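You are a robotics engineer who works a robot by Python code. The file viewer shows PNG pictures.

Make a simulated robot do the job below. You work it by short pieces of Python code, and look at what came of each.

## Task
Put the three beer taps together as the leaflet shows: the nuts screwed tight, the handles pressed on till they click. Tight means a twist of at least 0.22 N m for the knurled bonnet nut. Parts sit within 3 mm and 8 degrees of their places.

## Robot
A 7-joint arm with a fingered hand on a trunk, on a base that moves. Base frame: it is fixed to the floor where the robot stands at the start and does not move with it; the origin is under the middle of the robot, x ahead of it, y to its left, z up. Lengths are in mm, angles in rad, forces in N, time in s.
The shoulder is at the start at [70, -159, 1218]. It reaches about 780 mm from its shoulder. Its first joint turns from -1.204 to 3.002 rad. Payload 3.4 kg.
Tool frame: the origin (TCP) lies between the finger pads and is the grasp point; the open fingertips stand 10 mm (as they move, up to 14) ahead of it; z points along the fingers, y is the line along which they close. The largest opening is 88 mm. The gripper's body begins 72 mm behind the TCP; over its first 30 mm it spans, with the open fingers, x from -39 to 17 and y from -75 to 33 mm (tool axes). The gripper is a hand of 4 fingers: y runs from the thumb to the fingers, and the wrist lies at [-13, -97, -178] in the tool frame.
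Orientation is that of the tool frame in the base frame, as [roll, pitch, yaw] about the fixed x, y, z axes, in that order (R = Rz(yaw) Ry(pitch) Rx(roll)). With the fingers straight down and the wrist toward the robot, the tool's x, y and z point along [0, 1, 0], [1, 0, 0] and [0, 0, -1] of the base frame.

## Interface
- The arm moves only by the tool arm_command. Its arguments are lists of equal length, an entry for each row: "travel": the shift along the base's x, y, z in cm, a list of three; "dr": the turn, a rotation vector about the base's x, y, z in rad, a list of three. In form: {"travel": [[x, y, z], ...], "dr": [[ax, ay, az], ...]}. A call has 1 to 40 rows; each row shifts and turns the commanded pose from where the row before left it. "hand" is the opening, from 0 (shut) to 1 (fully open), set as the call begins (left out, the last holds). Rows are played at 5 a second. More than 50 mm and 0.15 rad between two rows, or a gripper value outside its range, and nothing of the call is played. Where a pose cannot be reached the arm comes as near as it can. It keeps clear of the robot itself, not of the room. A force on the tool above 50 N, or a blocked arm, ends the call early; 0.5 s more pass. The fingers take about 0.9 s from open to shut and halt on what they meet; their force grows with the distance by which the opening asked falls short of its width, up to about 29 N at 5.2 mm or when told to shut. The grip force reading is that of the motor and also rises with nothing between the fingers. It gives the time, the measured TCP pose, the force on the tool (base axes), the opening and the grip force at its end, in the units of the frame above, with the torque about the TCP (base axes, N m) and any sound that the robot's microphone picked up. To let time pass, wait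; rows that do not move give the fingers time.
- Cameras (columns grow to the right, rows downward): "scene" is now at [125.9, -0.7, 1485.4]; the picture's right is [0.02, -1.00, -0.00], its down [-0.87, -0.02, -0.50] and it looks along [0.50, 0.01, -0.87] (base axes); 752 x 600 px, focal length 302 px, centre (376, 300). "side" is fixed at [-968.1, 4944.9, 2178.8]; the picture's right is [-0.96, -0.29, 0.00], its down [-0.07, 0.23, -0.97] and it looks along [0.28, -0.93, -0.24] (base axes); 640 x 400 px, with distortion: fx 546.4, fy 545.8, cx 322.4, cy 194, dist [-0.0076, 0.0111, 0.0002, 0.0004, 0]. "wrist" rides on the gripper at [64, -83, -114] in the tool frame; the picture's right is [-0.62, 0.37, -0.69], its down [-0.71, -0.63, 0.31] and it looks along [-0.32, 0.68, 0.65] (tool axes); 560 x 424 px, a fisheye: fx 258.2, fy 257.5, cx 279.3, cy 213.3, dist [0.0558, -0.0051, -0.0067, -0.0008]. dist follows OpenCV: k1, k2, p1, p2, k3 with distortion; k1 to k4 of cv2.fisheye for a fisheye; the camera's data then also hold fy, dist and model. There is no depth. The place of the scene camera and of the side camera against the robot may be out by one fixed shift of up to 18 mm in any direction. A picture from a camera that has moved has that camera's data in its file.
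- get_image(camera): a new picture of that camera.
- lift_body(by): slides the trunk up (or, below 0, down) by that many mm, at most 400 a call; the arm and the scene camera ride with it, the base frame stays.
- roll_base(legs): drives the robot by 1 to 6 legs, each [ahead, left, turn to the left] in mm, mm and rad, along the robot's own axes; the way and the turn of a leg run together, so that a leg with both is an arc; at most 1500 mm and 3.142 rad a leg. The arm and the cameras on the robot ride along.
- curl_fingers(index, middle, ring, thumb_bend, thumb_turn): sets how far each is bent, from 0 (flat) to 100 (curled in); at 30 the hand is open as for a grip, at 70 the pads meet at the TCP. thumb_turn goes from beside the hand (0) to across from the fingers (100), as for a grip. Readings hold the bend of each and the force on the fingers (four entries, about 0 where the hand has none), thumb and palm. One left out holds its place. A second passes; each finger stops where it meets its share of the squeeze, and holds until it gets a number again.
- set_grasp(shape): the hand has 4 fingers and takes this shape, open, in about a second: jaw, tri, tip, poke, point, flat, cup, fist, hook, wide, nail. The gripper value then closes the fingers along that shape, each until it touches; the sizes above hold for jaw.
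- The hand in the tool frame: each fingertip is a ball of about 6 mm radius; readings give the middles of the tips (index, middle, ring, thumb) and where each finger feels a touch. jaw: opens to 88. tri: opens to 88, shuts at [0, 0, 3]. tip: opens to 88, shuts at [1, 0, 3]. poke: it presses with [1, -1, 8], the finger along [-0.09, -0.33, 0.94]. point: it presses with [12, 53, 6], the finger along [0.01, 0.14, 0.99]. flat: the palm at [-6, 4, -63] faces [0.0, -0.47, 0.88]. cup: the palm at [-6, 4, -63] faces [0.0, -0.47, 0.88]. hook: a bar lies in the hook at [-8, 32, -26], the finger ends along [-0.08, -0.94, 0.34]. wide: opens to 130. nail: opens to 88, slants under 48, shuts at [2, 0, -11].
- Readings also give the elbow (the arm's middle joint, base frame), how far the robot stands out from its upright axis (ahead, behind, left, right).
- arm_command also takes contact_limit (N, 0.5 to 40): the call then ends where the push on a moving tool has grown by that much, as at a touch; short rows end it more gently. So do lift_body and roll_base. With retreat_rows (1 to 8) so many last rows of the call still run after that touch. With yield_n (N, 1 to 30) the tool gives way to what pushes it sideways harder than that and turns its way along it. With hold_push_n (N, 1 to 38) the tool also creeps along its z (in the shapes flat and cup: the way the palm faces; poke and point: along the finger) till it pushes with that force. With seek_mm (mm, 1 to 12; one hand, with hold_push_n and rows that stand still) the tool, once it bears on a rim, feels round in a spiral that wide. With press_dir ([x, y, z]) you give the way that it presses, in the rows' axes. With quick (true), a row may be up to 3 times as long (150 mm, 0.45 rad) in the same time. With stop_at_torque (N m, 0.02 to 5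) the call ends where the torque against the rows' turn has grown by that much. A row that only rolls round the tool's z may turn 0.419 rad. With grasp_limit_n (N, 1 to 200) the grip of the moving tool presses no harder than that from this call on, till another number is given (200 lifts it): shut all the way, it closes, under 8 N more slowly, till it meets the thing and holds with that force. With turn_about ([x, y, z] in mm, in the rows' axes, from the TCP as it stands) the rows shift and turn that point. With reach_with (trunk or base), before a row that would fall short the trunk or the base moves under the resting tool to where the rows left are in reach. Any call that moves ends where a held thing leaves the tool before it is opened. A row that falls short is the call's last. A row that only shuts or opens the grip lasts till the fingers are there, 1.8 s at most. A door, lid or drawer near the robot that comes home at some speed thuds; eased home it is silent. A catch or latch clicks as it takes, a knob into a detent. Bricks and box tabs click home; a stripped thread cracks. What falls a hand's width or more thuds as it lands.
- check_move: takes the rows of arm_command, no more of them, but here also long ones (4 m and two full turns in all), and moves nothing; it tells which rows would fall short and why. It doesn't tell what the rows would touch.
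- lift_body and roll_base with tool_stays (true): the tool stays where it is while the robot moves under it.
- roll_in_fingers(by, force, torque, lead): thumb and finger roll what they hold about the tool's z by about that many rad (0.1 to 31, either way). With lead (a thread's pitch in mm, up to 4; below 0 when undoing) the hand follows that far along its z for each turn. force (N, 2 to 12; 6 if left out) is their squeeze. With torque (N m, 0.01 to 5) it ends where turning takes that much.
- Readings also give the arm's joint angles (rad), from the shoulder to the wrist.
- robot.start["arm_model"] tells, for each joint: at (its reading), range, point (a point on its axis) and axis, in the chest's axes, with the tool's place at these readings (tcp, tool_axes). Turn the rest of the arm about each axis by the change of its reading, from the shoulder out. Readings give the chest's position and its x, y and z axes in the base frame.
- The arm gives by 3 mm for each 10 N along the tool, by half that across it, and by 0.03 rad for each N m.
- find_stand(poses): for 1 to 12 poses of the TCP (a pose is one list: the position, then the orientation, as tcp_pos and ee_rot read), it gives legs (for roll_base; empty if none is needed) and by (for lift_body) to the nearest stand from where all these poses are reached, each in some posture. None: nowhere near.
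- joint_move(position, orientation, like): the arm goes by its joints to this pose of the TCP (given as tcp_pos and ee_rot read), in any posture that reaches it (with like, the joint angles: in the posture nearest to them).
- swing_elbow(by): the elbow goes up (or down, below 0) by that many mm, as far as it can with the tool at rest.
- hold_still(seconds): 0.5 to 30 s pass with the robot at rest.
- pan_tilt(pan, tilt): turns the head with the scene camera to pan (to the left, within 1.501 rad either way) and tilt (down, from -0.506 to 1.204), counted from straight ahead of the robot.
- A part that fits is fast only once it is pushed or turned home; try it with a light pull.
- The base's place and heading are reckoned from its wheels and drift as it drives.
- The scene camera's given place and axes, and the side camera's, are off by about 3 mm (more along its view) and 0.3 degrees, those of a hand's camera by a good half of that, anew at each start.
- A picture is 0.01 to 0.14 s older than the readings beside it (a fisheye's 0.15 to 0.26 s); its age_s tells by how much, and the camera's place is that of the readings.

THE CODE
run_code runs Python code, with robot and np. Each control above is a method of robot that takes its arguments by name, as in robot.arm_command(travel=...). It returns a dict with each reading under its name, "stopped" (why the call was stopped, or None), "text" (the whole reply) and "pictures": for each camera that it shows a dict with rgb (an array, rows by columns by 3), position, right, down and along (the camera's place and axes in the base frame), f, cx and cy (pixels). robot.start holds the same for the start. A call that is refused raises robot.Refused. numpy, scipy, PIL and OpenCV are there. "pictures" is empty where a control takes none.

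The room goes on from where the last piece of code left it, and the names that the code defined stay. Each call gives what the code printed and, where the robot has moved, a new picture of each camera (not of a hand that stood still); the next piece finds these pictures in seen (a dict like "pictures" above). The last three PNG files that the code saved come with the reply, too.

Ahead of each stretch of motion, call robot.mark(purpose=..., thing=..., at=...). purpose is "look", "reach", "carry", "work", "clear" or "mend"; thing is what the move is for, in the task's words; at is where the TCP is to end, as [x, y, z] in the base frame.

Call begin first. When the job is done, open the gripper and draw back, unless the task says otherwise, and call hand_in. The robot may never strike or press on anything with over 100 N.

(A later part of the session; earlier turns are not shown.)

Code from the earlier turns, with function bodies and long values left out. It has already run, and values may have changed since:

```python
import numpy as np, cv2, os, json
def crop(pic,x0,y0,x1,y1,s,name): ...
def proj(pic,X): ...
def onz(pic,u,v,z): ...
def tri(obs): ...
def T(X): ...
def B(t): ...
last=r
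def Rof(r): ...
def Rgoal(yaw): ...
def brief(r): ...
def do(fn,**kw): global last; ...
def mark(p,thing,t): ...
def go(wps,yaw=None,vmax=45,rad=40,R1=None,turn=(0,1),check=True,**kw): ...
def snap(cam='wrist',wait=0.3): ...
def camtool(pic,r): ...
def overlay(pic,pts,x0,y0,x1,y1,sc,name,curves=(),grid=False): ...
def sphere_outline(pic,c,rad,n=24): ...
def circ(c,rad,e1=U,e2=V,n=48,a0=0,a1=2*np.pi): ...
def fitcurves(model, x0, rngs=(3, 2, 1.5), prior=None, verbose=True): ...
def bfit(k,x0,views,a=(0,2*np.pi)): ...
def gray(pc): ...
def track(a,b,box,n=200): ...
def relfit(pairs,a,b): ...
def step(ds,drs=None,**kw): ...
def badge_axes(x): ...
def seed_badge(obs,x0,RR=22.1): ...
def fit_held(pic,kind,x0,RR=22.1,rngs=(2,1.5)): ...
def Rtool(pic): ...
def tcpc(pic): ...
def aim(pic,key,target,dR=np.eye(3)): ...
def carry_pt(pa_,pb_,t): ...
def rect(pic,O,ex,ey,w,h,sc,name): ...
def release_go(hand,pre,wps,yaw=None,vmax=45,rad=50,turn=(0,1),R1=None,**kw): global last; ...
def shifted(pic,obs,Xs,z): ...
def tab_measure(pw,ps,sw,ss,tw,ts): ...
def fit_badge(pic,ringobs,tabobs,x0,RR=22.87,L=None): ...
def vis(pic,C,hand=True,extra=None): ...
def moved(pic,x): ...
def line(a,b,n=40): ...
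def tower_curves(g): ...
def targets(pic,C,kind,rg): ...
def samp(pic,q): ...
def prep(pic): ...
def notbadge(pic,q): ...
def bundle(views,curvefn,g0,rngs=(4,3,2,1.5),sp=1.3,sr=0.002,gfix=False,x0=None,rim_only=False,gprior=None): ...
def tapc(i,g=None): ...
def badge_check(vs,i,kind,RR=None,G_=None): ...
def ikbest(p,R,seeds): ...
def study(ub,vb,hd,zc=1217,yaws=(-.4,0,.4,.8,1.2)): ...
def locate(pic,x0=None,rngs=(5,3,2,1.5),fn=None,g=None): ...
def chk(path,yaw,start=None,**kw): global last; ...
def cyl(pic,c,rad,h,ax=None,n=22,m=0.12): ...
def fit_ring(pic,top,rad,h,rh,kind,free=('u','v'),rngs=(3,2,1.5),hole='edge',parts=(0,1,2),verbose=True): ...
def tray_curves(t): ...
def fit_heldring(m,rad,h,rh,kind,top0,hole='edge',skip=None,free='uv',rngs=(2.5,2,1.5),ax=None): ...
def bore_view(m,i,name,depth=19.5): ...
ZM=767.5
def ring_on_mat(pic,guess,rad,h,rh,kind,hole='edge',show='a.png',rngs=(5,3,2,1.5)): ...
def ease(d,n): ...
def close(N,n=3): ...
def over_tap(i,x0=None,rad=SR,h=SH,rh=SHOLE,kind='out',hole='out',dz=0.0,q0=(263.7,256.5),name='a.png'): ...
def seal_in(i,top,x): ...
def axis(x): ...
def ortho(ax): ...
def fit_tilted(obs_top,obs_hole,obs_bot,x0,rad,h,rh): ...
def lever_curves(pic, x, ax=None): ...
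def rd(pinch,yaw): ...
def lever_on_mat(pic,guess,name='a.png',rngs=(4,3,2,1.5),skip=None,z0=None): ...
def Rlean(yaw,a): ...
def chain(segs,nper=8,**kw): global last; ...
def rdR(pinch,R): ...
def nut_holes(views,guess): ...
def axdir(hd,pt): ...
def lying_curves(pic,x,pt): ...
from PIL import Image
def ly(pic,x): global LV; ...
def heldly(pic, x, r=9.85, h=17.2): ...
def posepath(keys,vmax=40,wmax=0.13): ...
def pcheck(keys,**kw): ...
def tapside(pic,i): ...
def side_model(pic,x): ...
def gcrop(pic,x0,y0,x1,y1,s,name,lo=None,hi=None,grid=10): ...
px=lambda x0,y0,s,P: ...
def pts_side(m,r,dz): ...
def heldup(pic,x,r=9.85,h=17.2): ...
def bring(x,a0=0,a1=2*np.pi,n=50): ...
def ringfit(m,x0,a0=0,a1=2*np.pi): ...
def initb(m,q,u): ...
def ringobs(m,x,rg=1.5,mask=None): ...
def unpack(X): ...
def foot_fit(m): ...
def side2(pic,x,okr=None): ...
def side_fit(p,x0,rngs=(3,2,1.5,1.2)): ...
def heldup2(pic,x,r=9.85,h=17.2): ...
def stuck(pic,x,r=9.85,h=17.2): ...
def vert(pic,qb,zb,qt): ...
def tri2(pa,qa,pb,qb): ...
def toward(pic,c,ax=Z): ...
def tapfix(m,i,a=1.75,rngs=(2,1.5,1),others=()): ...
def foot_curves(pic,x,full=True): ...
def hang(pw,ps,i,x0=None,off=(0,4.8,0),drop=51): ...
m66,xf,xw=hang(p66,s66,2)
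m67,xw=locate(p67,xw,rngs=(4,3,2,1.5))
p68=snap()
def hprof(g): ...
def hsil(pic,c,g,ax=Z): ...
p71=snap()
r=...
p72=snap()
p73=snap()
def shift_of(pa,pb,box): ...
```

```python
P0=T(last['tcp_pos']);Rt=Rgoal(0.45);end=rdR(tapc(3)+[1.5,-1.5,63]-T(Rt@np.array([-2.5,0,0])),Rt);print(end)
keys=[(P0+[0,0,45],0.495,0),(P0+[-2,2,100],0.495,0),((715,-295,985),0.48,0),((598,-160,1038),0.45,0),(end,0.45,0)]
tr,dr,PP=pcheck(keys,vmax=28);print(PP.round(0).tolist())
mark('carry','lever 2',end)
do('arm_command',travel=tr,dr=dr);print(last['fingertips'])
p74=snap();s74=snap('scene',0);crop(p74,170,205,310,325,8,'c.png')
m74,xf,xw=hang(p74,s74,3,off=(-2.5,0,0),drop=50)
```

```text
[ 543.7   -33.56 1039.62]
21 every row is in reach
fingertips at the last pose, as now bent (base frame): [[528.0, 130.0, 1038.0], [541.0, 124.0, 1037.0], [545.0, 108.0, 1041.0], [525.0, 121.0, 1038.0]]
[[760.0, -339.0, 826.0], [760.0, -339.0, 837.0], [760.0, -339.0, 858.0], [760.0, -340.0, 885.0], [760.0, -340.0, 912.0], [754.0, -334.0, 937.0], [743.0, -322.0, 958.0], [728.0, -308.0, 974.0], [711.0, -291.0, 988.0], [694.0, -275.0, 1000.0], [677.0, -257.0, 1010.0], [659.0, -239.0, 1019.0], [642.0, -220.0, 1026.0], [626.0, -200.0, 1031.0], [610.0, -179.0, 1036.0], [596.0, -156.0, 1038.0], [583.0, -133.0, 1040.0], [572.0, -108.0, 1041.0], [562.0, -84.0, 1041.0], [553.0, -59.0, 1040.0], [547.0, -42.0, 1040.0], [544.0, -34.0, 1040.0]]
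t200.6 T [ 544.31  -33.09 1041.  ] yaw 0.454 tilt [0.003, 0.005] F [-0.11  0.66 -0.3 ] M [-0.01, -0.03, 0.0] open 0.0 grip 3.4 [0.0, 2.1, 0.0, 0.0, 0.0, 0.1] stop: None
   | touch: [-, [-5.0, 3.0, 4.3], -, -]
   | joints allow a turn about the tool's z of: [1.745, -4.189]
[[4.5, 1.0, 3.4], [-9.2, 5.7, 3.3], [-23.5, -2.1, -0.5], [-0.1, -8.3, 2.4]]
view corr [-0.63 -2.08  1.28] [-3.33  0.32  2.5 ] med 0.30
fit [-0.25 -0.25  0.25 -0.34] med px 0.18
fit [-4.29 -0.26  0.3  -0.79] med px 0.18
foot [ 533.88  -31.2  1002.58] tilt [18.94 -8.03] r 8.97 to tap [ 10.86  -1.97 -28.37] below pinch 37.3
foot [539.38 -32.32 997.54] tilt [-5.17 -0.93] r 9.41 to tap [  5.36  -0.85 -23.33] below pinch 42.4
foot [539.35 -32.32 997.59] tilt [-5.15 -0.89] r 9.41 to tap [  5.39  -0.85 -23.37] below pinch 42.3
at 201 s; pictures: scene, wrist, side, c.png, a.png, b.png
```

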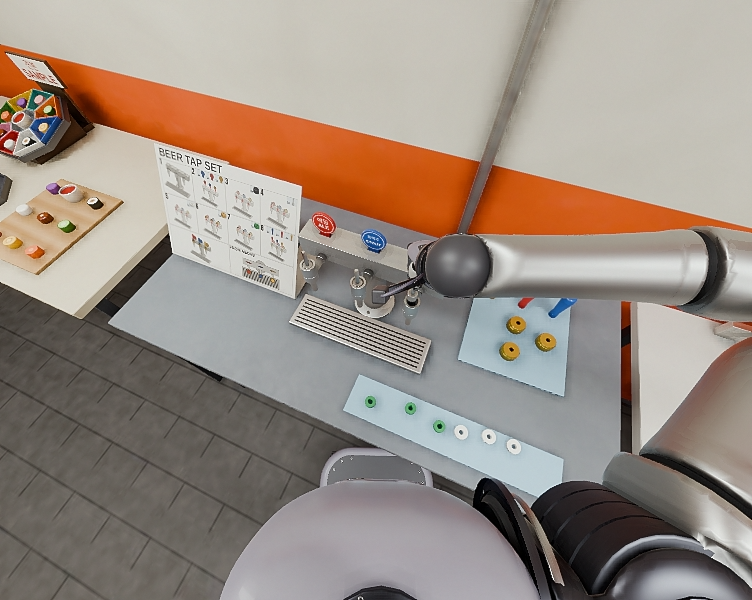

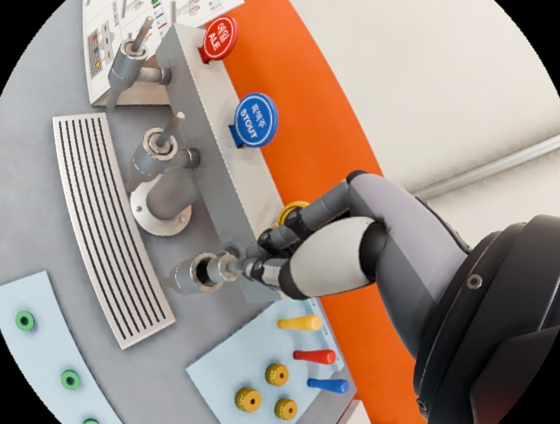

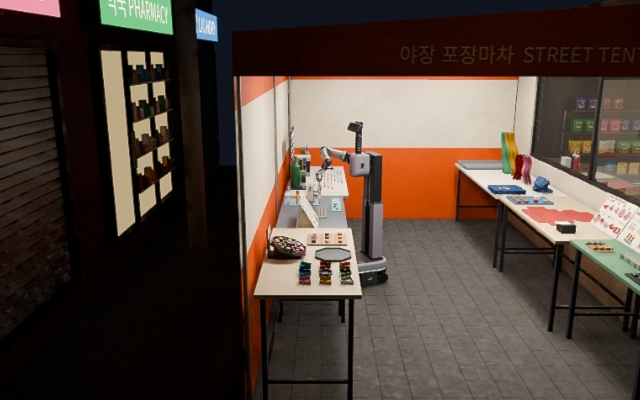

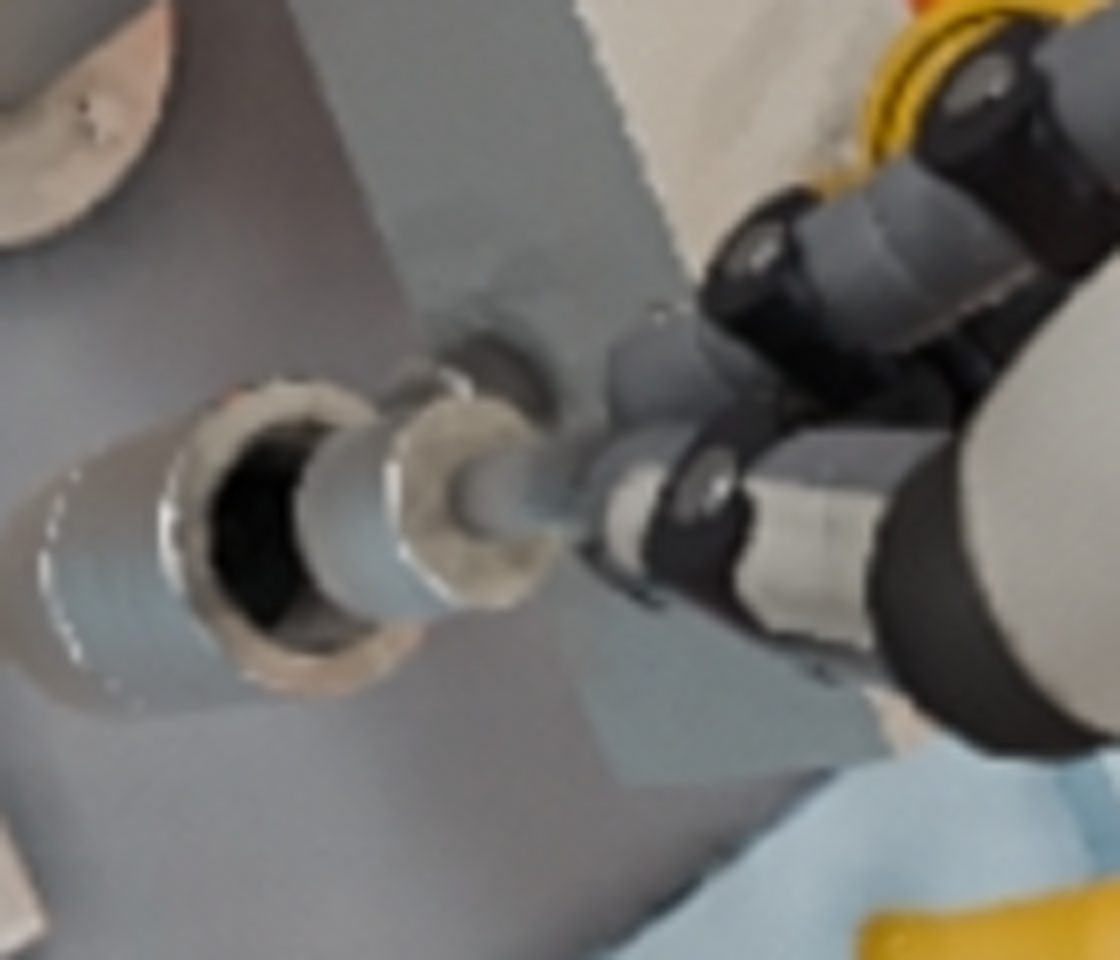

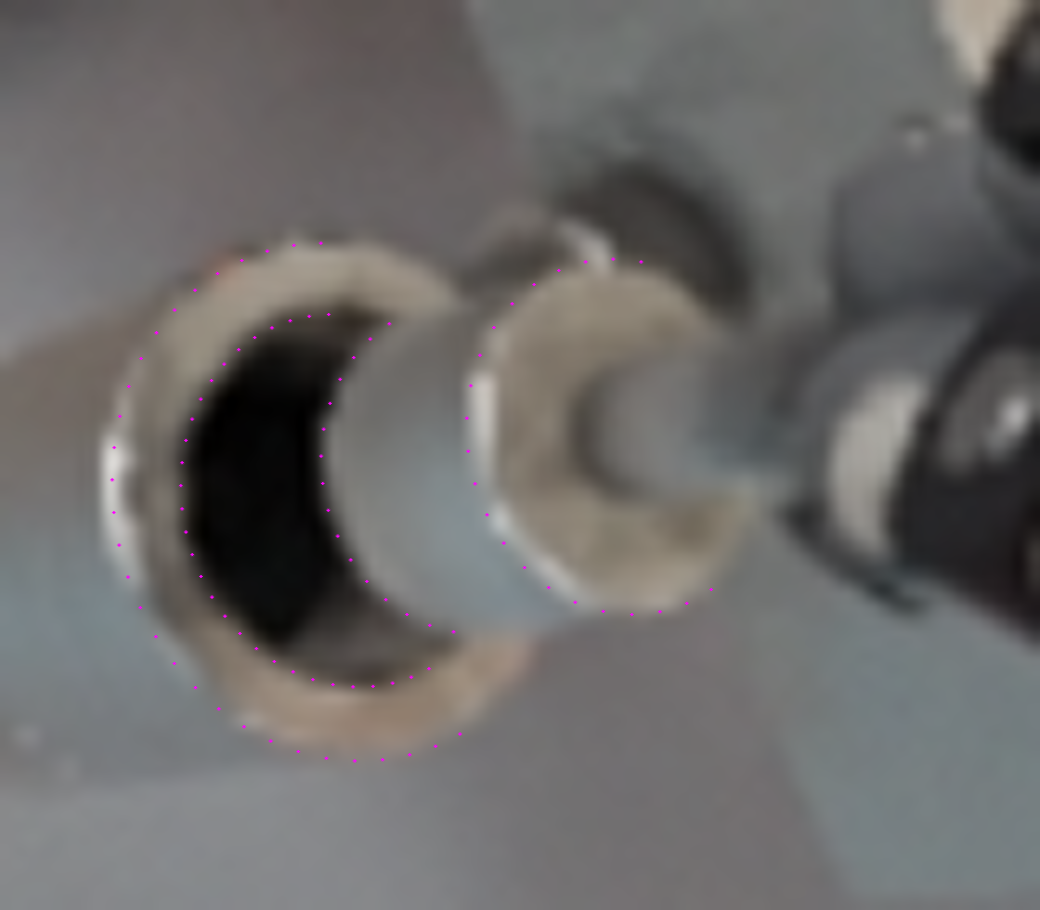

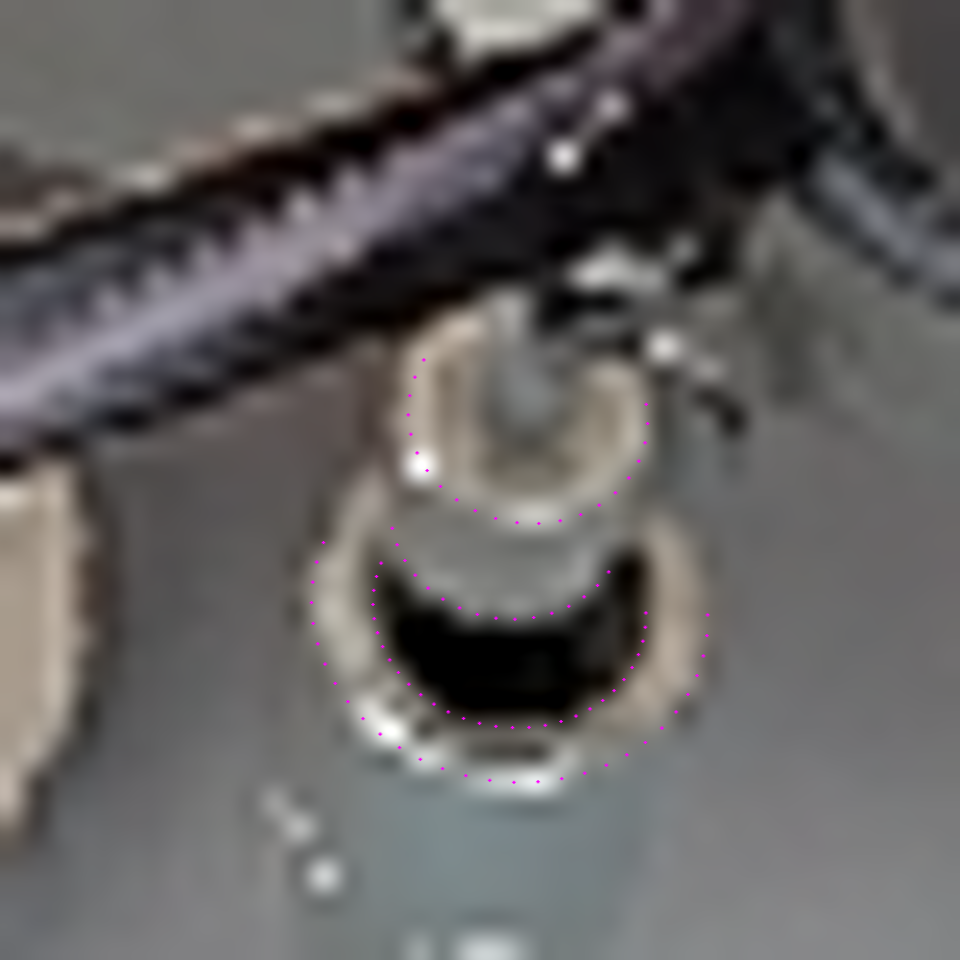

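```python
def hang1(m,i,drop,off):
    prep(m);piv=tcpc(m)+T(Rtool(m)@np.array(off))
    x=fitcurves(lambda x:[(m,C,k) for C,k in foot_curves(m,[x[0],x[1],piv[2]-drop,*x[2:]])],np.r_[piv[:2],-.08,0,9.85],rngs=(4,3,2,1.5,1),verbose=False)
    print('drop',drop,'foot',x[:2],'r',x[4].round(2),'tilt',np.degrees(x[2:4]),'pivot',piv,'to tap',tapc(i)-[x[0],x[1],piv[2]-drop])
for dp in (48.8,):hang1(m66,2,dp,(0,4.8,0))
for dp in (47,49,51):hang1(m74,3,dp,(-2.5,0,0))
```

```text
drop 48.8 foot [543.36  81.47] r 10.05 tilt [-6.28  1.85] pivot [ 542.01   81.22 1038.85] to tap [  3.15   0.28 -15.83]
drop 47 foot [542.17 -32.85] r 9.59 tilt [-4.41 -1.05] pivot [ 546.29  -36.4  1039.93] to tap [  2.57  -0.32 -18.71]
drop 49 foot [543.39 -33.06] r 9.72 tilt [-4.03 -1.2 ] pivot [ 546.29  -36.4  1039.93] to tap [  1.35  -0.11 -16.71]
drop 51 foot [544.61 -33.28] r 9.83 tilt [-3.66 -1.26] pivot [ 546.29  -36.4  1039.93] to tap [  0.13   0.11 -14.71]
at 201 s; pictures: none, as the robot has not moved
```

```python
mark('carry','lever 2',T(last['tcp_pos'])+[0.2,0.3,-32])
step([[0.2,0.2,-3],[0,0.1,-4],[0,0,-4],[0,0,-2.5],[0,0,-2.5],[0,0,-2.5],[0,0,-3],[0,0,-4],[0,0,-3],[0,0,-2.5],[0,0,-2],[0,0,-1.5]],contact_limit=2.0);print(last['fingertips'])
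p75=snap();s75=snap('scene',0);crop(p75,170,205,310,325,8,'b.png');crop(s75,370,250,450,330,12,'c.png')
m75,xw=locate(p75,xw,rngs=(4,3,2,1.5));print(tcpc(m74),tcpc(m75))
```

```text
t203.7 T [ 543.86  -32.84 1011.3 ] yaw 0.456 tilt [0.001, 0.005] F [-0.23  0.28 -0.5 ] M [0.01, -0.05, 0.04] open 0.0 grip 3.1 [0.0, 2.4, 0.1, 0.0, 0.1, 0.0] stop: stopped in row 12: the force on the tool changed by as much as was asked; the commanded pose now lies on the row's line, as far along as the tool got
   | touch: [-, [-4.5, 2.8, 4.5], -, -]
   | joints allow a turn about the tool's z of: [1.745, -4.189]
   | stopped in row 12: the force on the tool changed by as much as was asked; the commanded pose now lies on the row's line, as far along as the tool got
[[4.5, 1.0, 3.4], [-9.2, 5.7, 3.3], [-23.5, -2.1, -0.5], [-0.1, -8.3, 2.4]]
view corr [-0.9   0.63 -0.39] [-2.57  1.7   3.58] med 0.29
[ 545.19  -34.16 1039.93] [ 544.25  -31.53 1008.95]
at 204 s; pictures: scene, wrist, side, b.png, c.png
```

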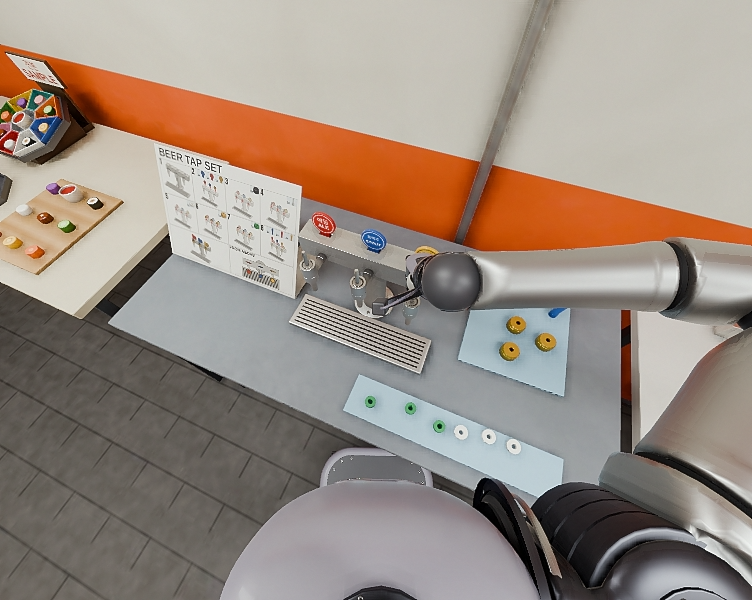

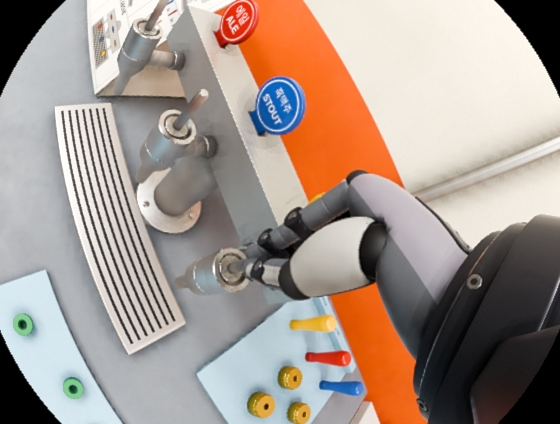

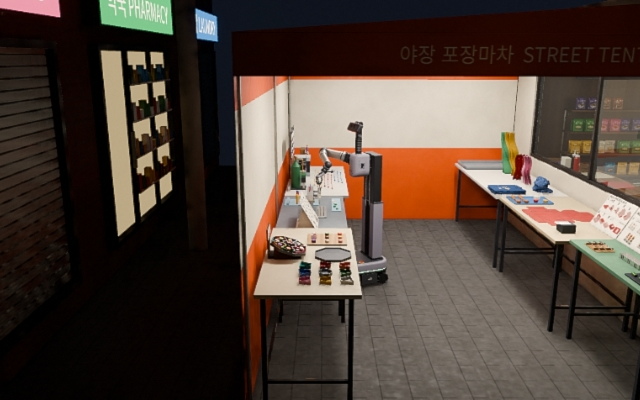

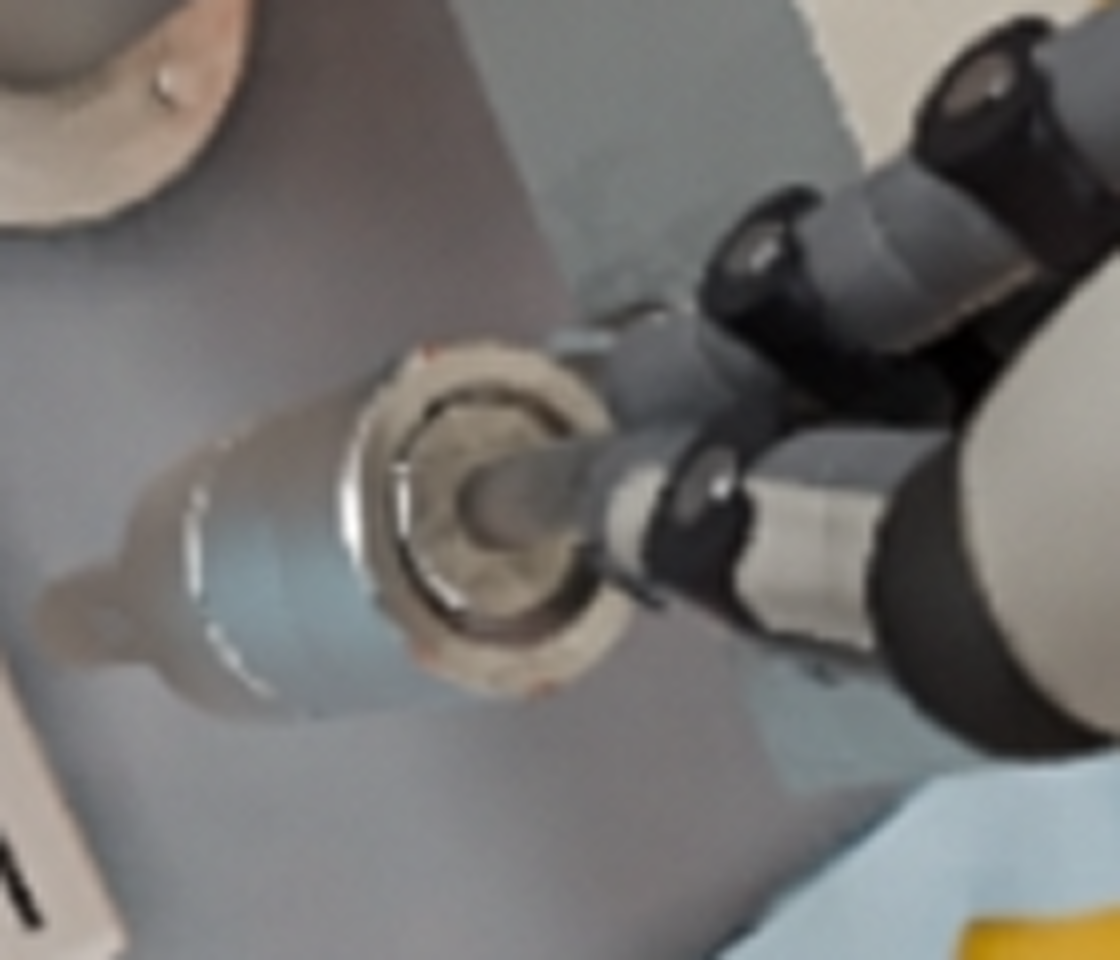

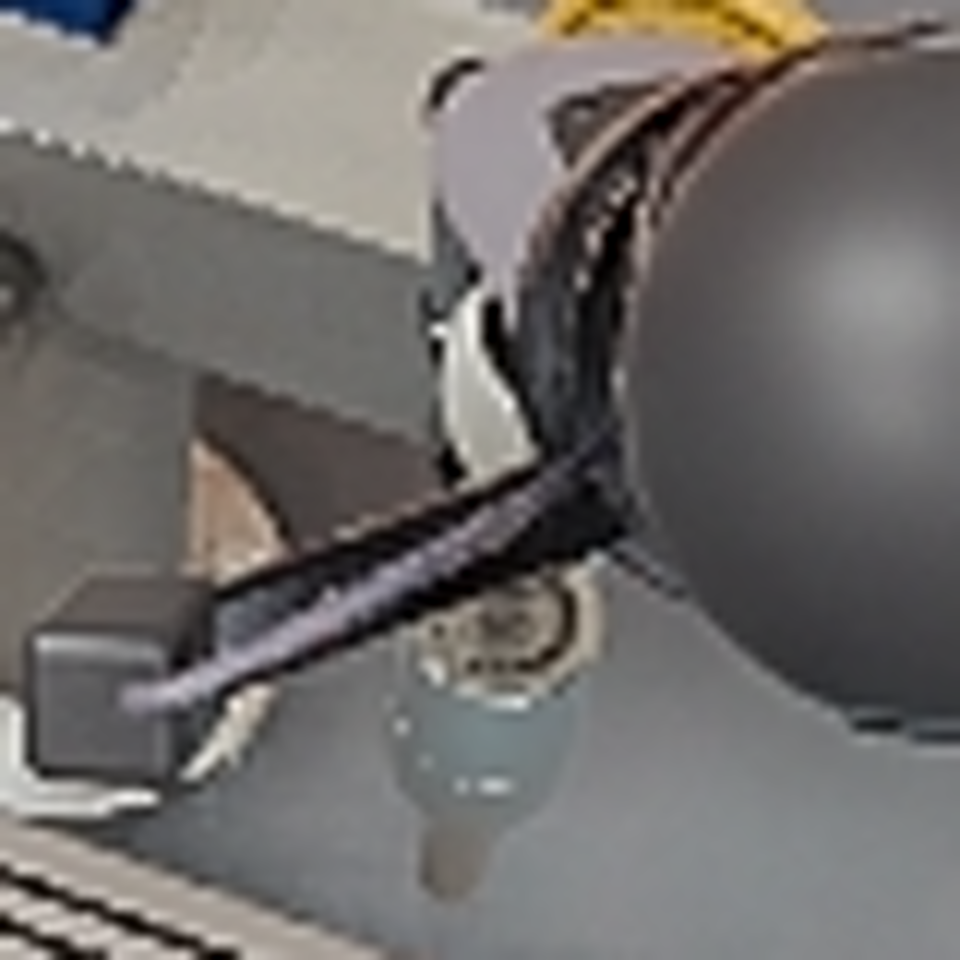

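```python
P0=T(last['tcp_pos']);mark('clear','lever 2',P0+[0,0,30])
do('set_grasp',shape='tri')
p76=snap();m76,xw=locate(p76,xw,rngs=(4,3,2,1.5));crop(p76,170,205,310,325,8,'c.png')
m68,_=locate(p68,np.r_[0,1.5,0,0,0,0],rngs=(4,3,2,1.5))
ims=[]
for i,ms in ((1,(m66,m67,m68,m74,m75)),(2,(m68,m74,m75,m76)),(3,(m76,))):
    for m in ms:
        q=np.round(proj(m,B(tapc(i)+[0,0,42]))).astype(int);x0,y0=max(q[0]-12,0),max(q[1]-12,0)
        c=cv2.resize(m['rgb'][y0:y0+24,x0:x0+24],None,fx=12,fy=12,interpolation=cv2.INTER_CUBIC).copy()
        qq=(proj(m,B(tapc(i)+[0,0,42]))-[x0,y0]+.5)*12-.5;cv2.circle(c,tuple(int(a) for a in qq),3,(0,255,0),-1);ims.append(c);print(i,m['id'],x0,y0)
Image.fromarray(np.vstack([np.hstack(ims[:5]),np.hstack(ims[5:])])).save('a.png')
Rt=Rgoal(1.4);end=rdR([390,-220,815],Rt)
keys=[(P0+[-2,-2,32],0.5,0),((520,-95,1020),0.9,0),((487,-200,890),1.3,0),(end,1.4,0)]
tr,dr,PP=pcheck(keys,vmax=45);print(PP.round(0).tolist())
```

```text
t204.6 T [ 543.96  -32.87 1011.8 ] yaw 0.456 tilt [-0.0, 0.007] F [-0.3   0.72 -0.1 ] M [-0.01, 0.0, -0.01] open 84.5 grip 0.0 [0.0, 0.0, 0.0, 0.0, 0.1, 0.0] stop: None
view corr [-0.89  0.8  -0.24] [-2.29  0.87  2.99] med 0.28
view corr [-1.86  1.31  1.09] [-2.09 -0.96  2.29] med 0.28
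1 77 180 100
1 79 198 73
1 81 199 70
1 87 139 5
1 89 156 0
2 81 267 235
2 87 169 103
2 89 193 80
2 91 192 81
3 91 259 247
13 every row is in reach
fingertips at the last pose, as now bent (base frame): [[426.0, -55.0, 811.0], [440.0, -53.0, 812.0], [460.0, -104.0, 861.0], [445.0, -148.0, 814.0]]
[[544.0, -33.0, 1012.0], [543.0, -33.0, 1029.0], [539.0, -40.0, 1057.0], [532.0, -56.0, 1058.0], [525.0, -75.0, 1041.0], [519.0, -98.0, 1017.0], [516.0, -125.0, 987.0], [512.0, -153.0, 955.0], [504.0, -178.0, 923.0], [488.0, -199.0, 891.0], [460.0, -212.0, 863.0], [426.0, -218.0, 839.0], [402.0, -221.0, 824.0], [390.0, -222.0, 817.0]]
at 205 s; pictures: scene, wrist, side, c.png, a.png
```

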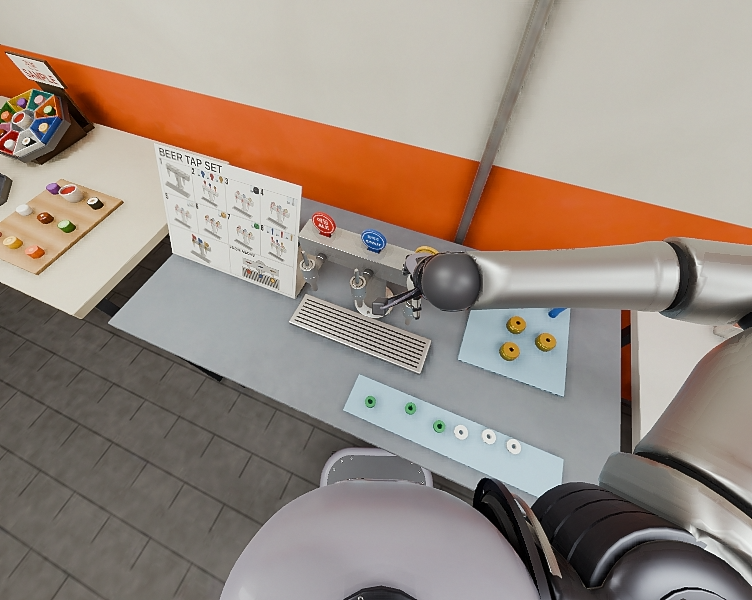

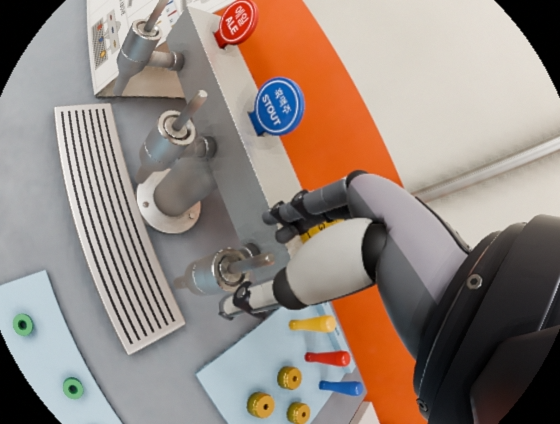

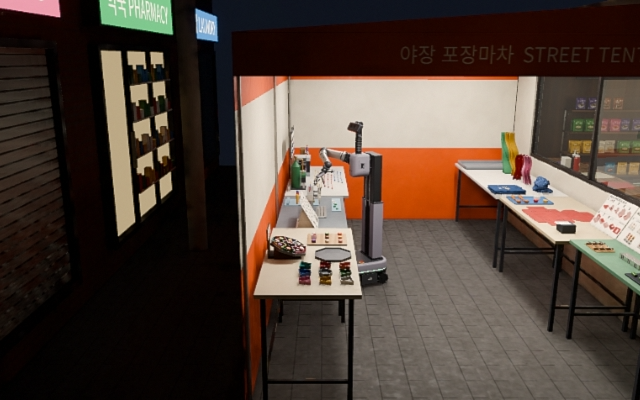

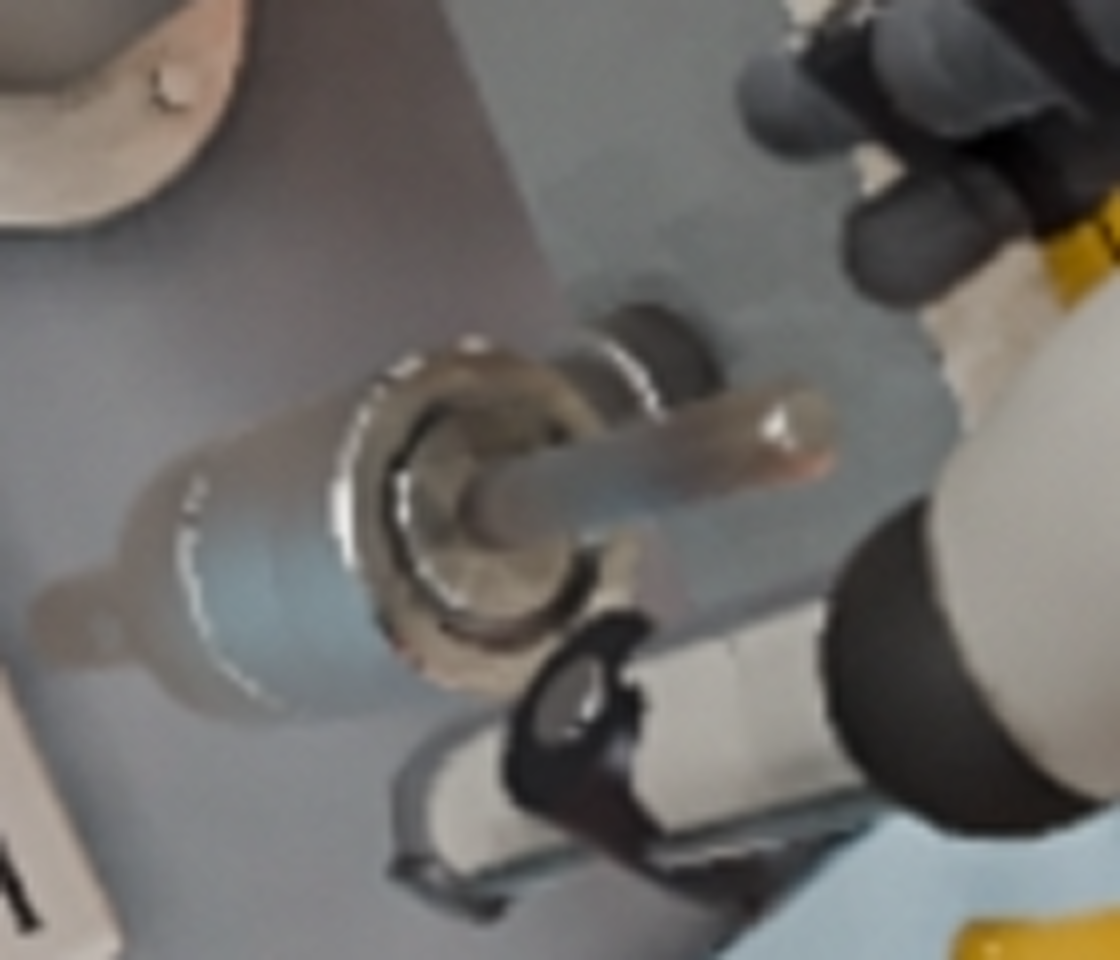

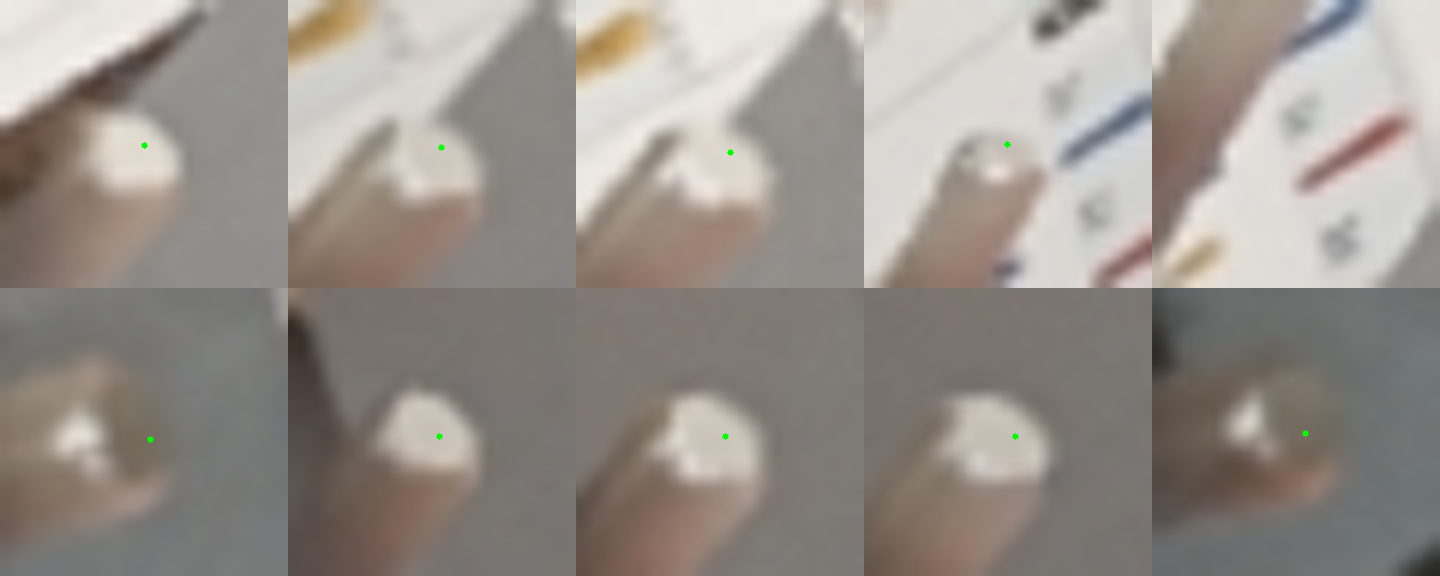

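```python
def tri_px(obs):
    X,e=tri([(m,*px(x0,y0,12,q)) for m,x0,y0,q in obs]);return T(X),e
ST={}
ST[1],e=tri_px([(m66,180,100,(133,150)),(m67,198,73,(145,155)),(m68,199,70,(144,160)),(m74,139,5,(133,155))]);print(ST[1]-tapc(1),e)
ST[2],e=tri_px([(m68,267,235,(130,144)),(m74,169,103,(142,143)),(m75,193,80,(139,146)),(m76,192,81,(139,148))]);print(ST[2]-tapc(2),e)
print(T(onz(m76,*px(259,247,12,(146,132)),ST[2][2]))-tapc(3))
mark('reach','washer 1',end)
do('arm_command',travel=tr,dr=dr,hand=0.5,grasp_limit_n=4);print(last['fingertips'])
p77=snap(); crop(p77,160,200,320,340,7,'b.png'); print(tcpc(p77))
```

```text
[-0.17  0.15 41.06] [0.2, 0.2, 0.1, 0.3]
[-0.1   0.7  41.27] [0.2, 0.2, 0.1, 0.1]
[ 0.62  0.65 41.27]
t208.7 T [ 390.2  -223.86  816.7 ] yaw 1.397 tilt [0.01, 0.005] F [ 0.67  1.16 -0.6 ] M [0.0, 0.01, -0.02] open 43.7 grip 0.0 [0.0, 0.1, 0.0, 0.0, 0.1, 0.0] stop: None
   | joints allow a turn about the tool's z of: [0.698, 0.0]
[[6.9, 27.7, 3.8], [-8.3, 27.8, 3.5], [-21.0, -5.2, -46.3], [0.3, -28.9, 3.8]]
[ 388.83 -221.19  813.82]
at 209 s; pictures: scene, wrist, side, b.png
```

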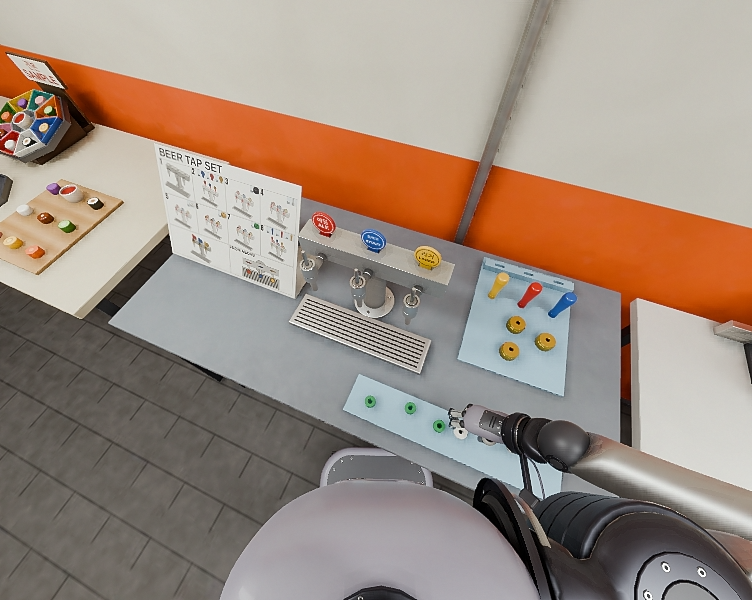

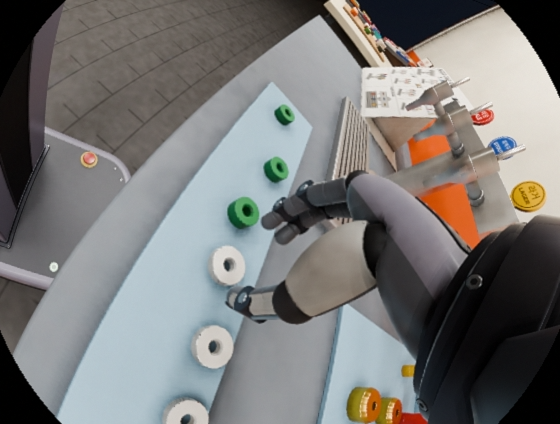

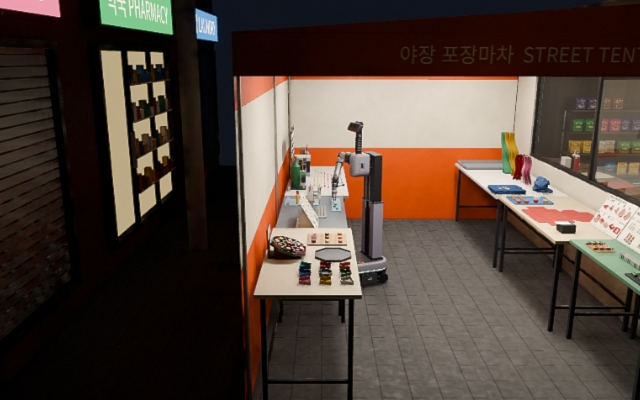

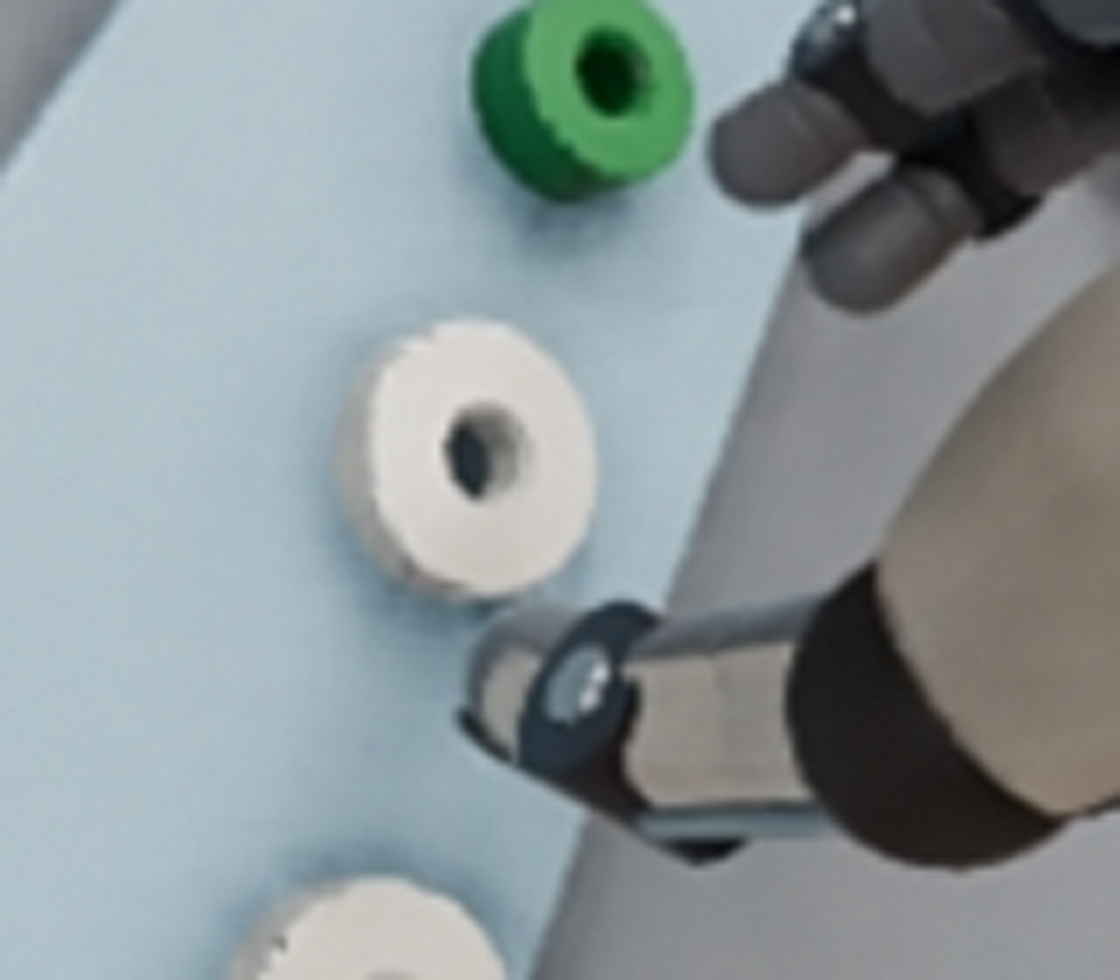

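```python
prep(p77)
g=T(onz(p77,*px(160,200,7,(486,452)),ZM+5.6))
dW,cs=fit_ring(p77,g,15,5.6,4.9,'edge',free=('u','v','r','h','rh'))
g2=T(onz(p77,215,346,ZM+5.6));dW2,cs2=fit_ring(p77,g2,15,5.6,4.9,'edge',free=('u','v','r','h','rh'))
g3=T(onz(p77,*px(160,200,7,(612,75)),ZM+12));dG,cs3=fit_ring(p77,g3,12,12,5.5,'edge',free=('u','v','r','h','rh'))
overlay(p77,[],180,185,280,375,6,'a.png',cs+cs2+cs3)
print(Rtool(p77).T@B([dG['u']-dW['u'],dG['v']-dW['v'],0]))
```

```text
{'u': 389.95, 'v': -217.5, 'z': 773.1, 'r': 14.48, 'h': 6.83, 'rh': 4.92}
{'u': 403.0, 'v': -275.51, 'z': 773.1, 'r': 14.66, 'h': 5.49, 'rh': 4.51}
{'u': 382.87, 'v': -172.18, 'z': 779.5, 'r': 12.01, 'h': 11.34, 'rh': 5.48}
[14.78 43.43  0.01]
at 209 s; pictures: a.png
```

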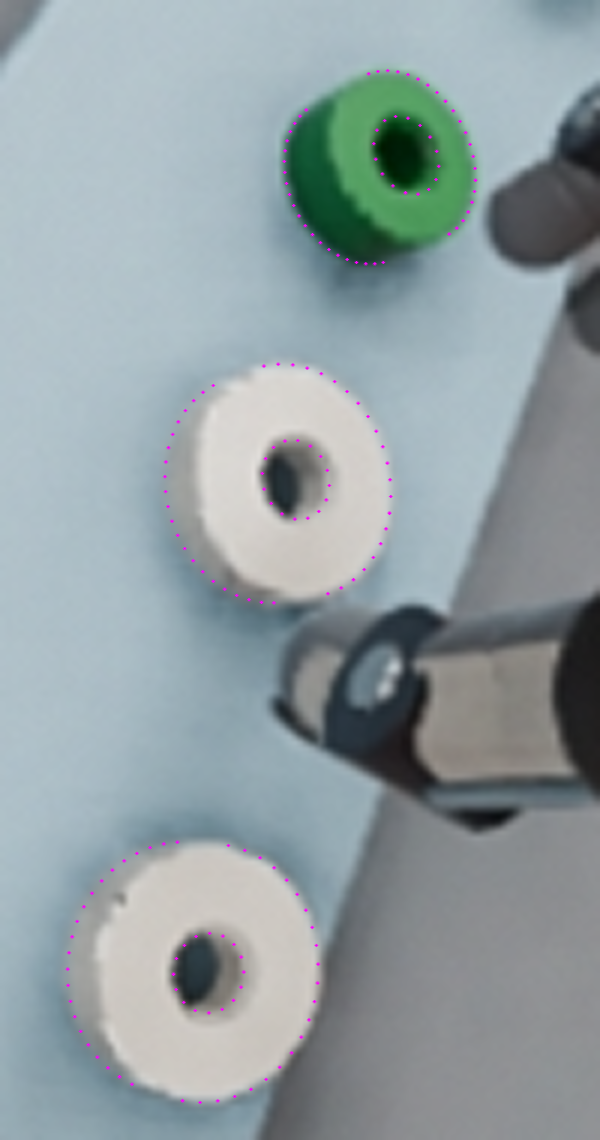

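```python
WR,WH,WHOLE=14.55,6.0,4.9
def descend_to(pic,pinch,yaw,hand,slow=6,extra=3,cl=1.5,vmax=12):
    """flow down to 'slow' mm over the pinch target, then feel for the mat"""
    P0=T(last['tcp_pos']);Rg=Rgoal(yaw)
    d=np.array(pinch)-tcpc(pic);d=d+T((Rof(last)-Rg)@np.array([0.4,1.8,2.4]))
    go([P0+[d[0]*.85,d[1]*.85,(d[2]+slow)*.5],P0+d+[0,0,slow]],yaw=yaw,vmax=vmax,rad=10,turn=(0,.8),hand=hand)
    n=int(round((slow+extra)/1.5));step([[0,0,-1.5]]*n,contact_limit=cl)
Rt=Rgoal(1.15);tgt=np.array([dW['u'],dW['v'],ZM+9.4])-T(Rt@np.array([-0.3,0.8,0]))
mark('reach','washer 1',rdR(tgt,Rt))
descend_to(p77,tgt,1.15,0.42);print(last['fingertips'])
p78=snap();crop(p78,200,205,320,320,9,'b.png');print(tcpc(p78))
```

```text
t210.1 T [ 392.26 -218.85  785.3 ] yaw 1.149 tilt [-0.004, -0.004] F [-0.73  0.01 -0.1 ] M [0.0, -0.01, 0.04] open 37.5 grip 0.0 [0.1, 0.0, 0.0, 0.1, 0.1, 0.0] stop: None
   | joints allow a turn about the tool's z of: [0.349, -0.175]
t211.9 T [ 390.41 -219.75  779.6 ] yaw 1.150 tilt [-0.002, -0.005] F [-0.83  0.36 -0.2 ] M [-0.01, -0.02, 0.0] open 36.5 grip 0.0 [0.1, 0.1, 0.0, 0.0, 0.0, 0.0] stop: stopped in row 6: the force on the tool changed by as much as was asked; the commanded pose now lies on the row's line, as far along as the tool got
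   | joints allow a turn about the tool's z of: [0.349, -0.349]
   | stopped in row 6: the force on the tool changed by as much as was asked; the commanded pose now lies on the row's line, as far along as the tool got
[[6.7, 25.0, 3.8], [-6.6, 24.3, 3.0], [-21.0, -5.2, -46.3], [-0.2, -24.8, 2.7]]
[ 390.25 -217.73  777.39]
at 212 s; pictures: scene, wrist, side, b.png
```

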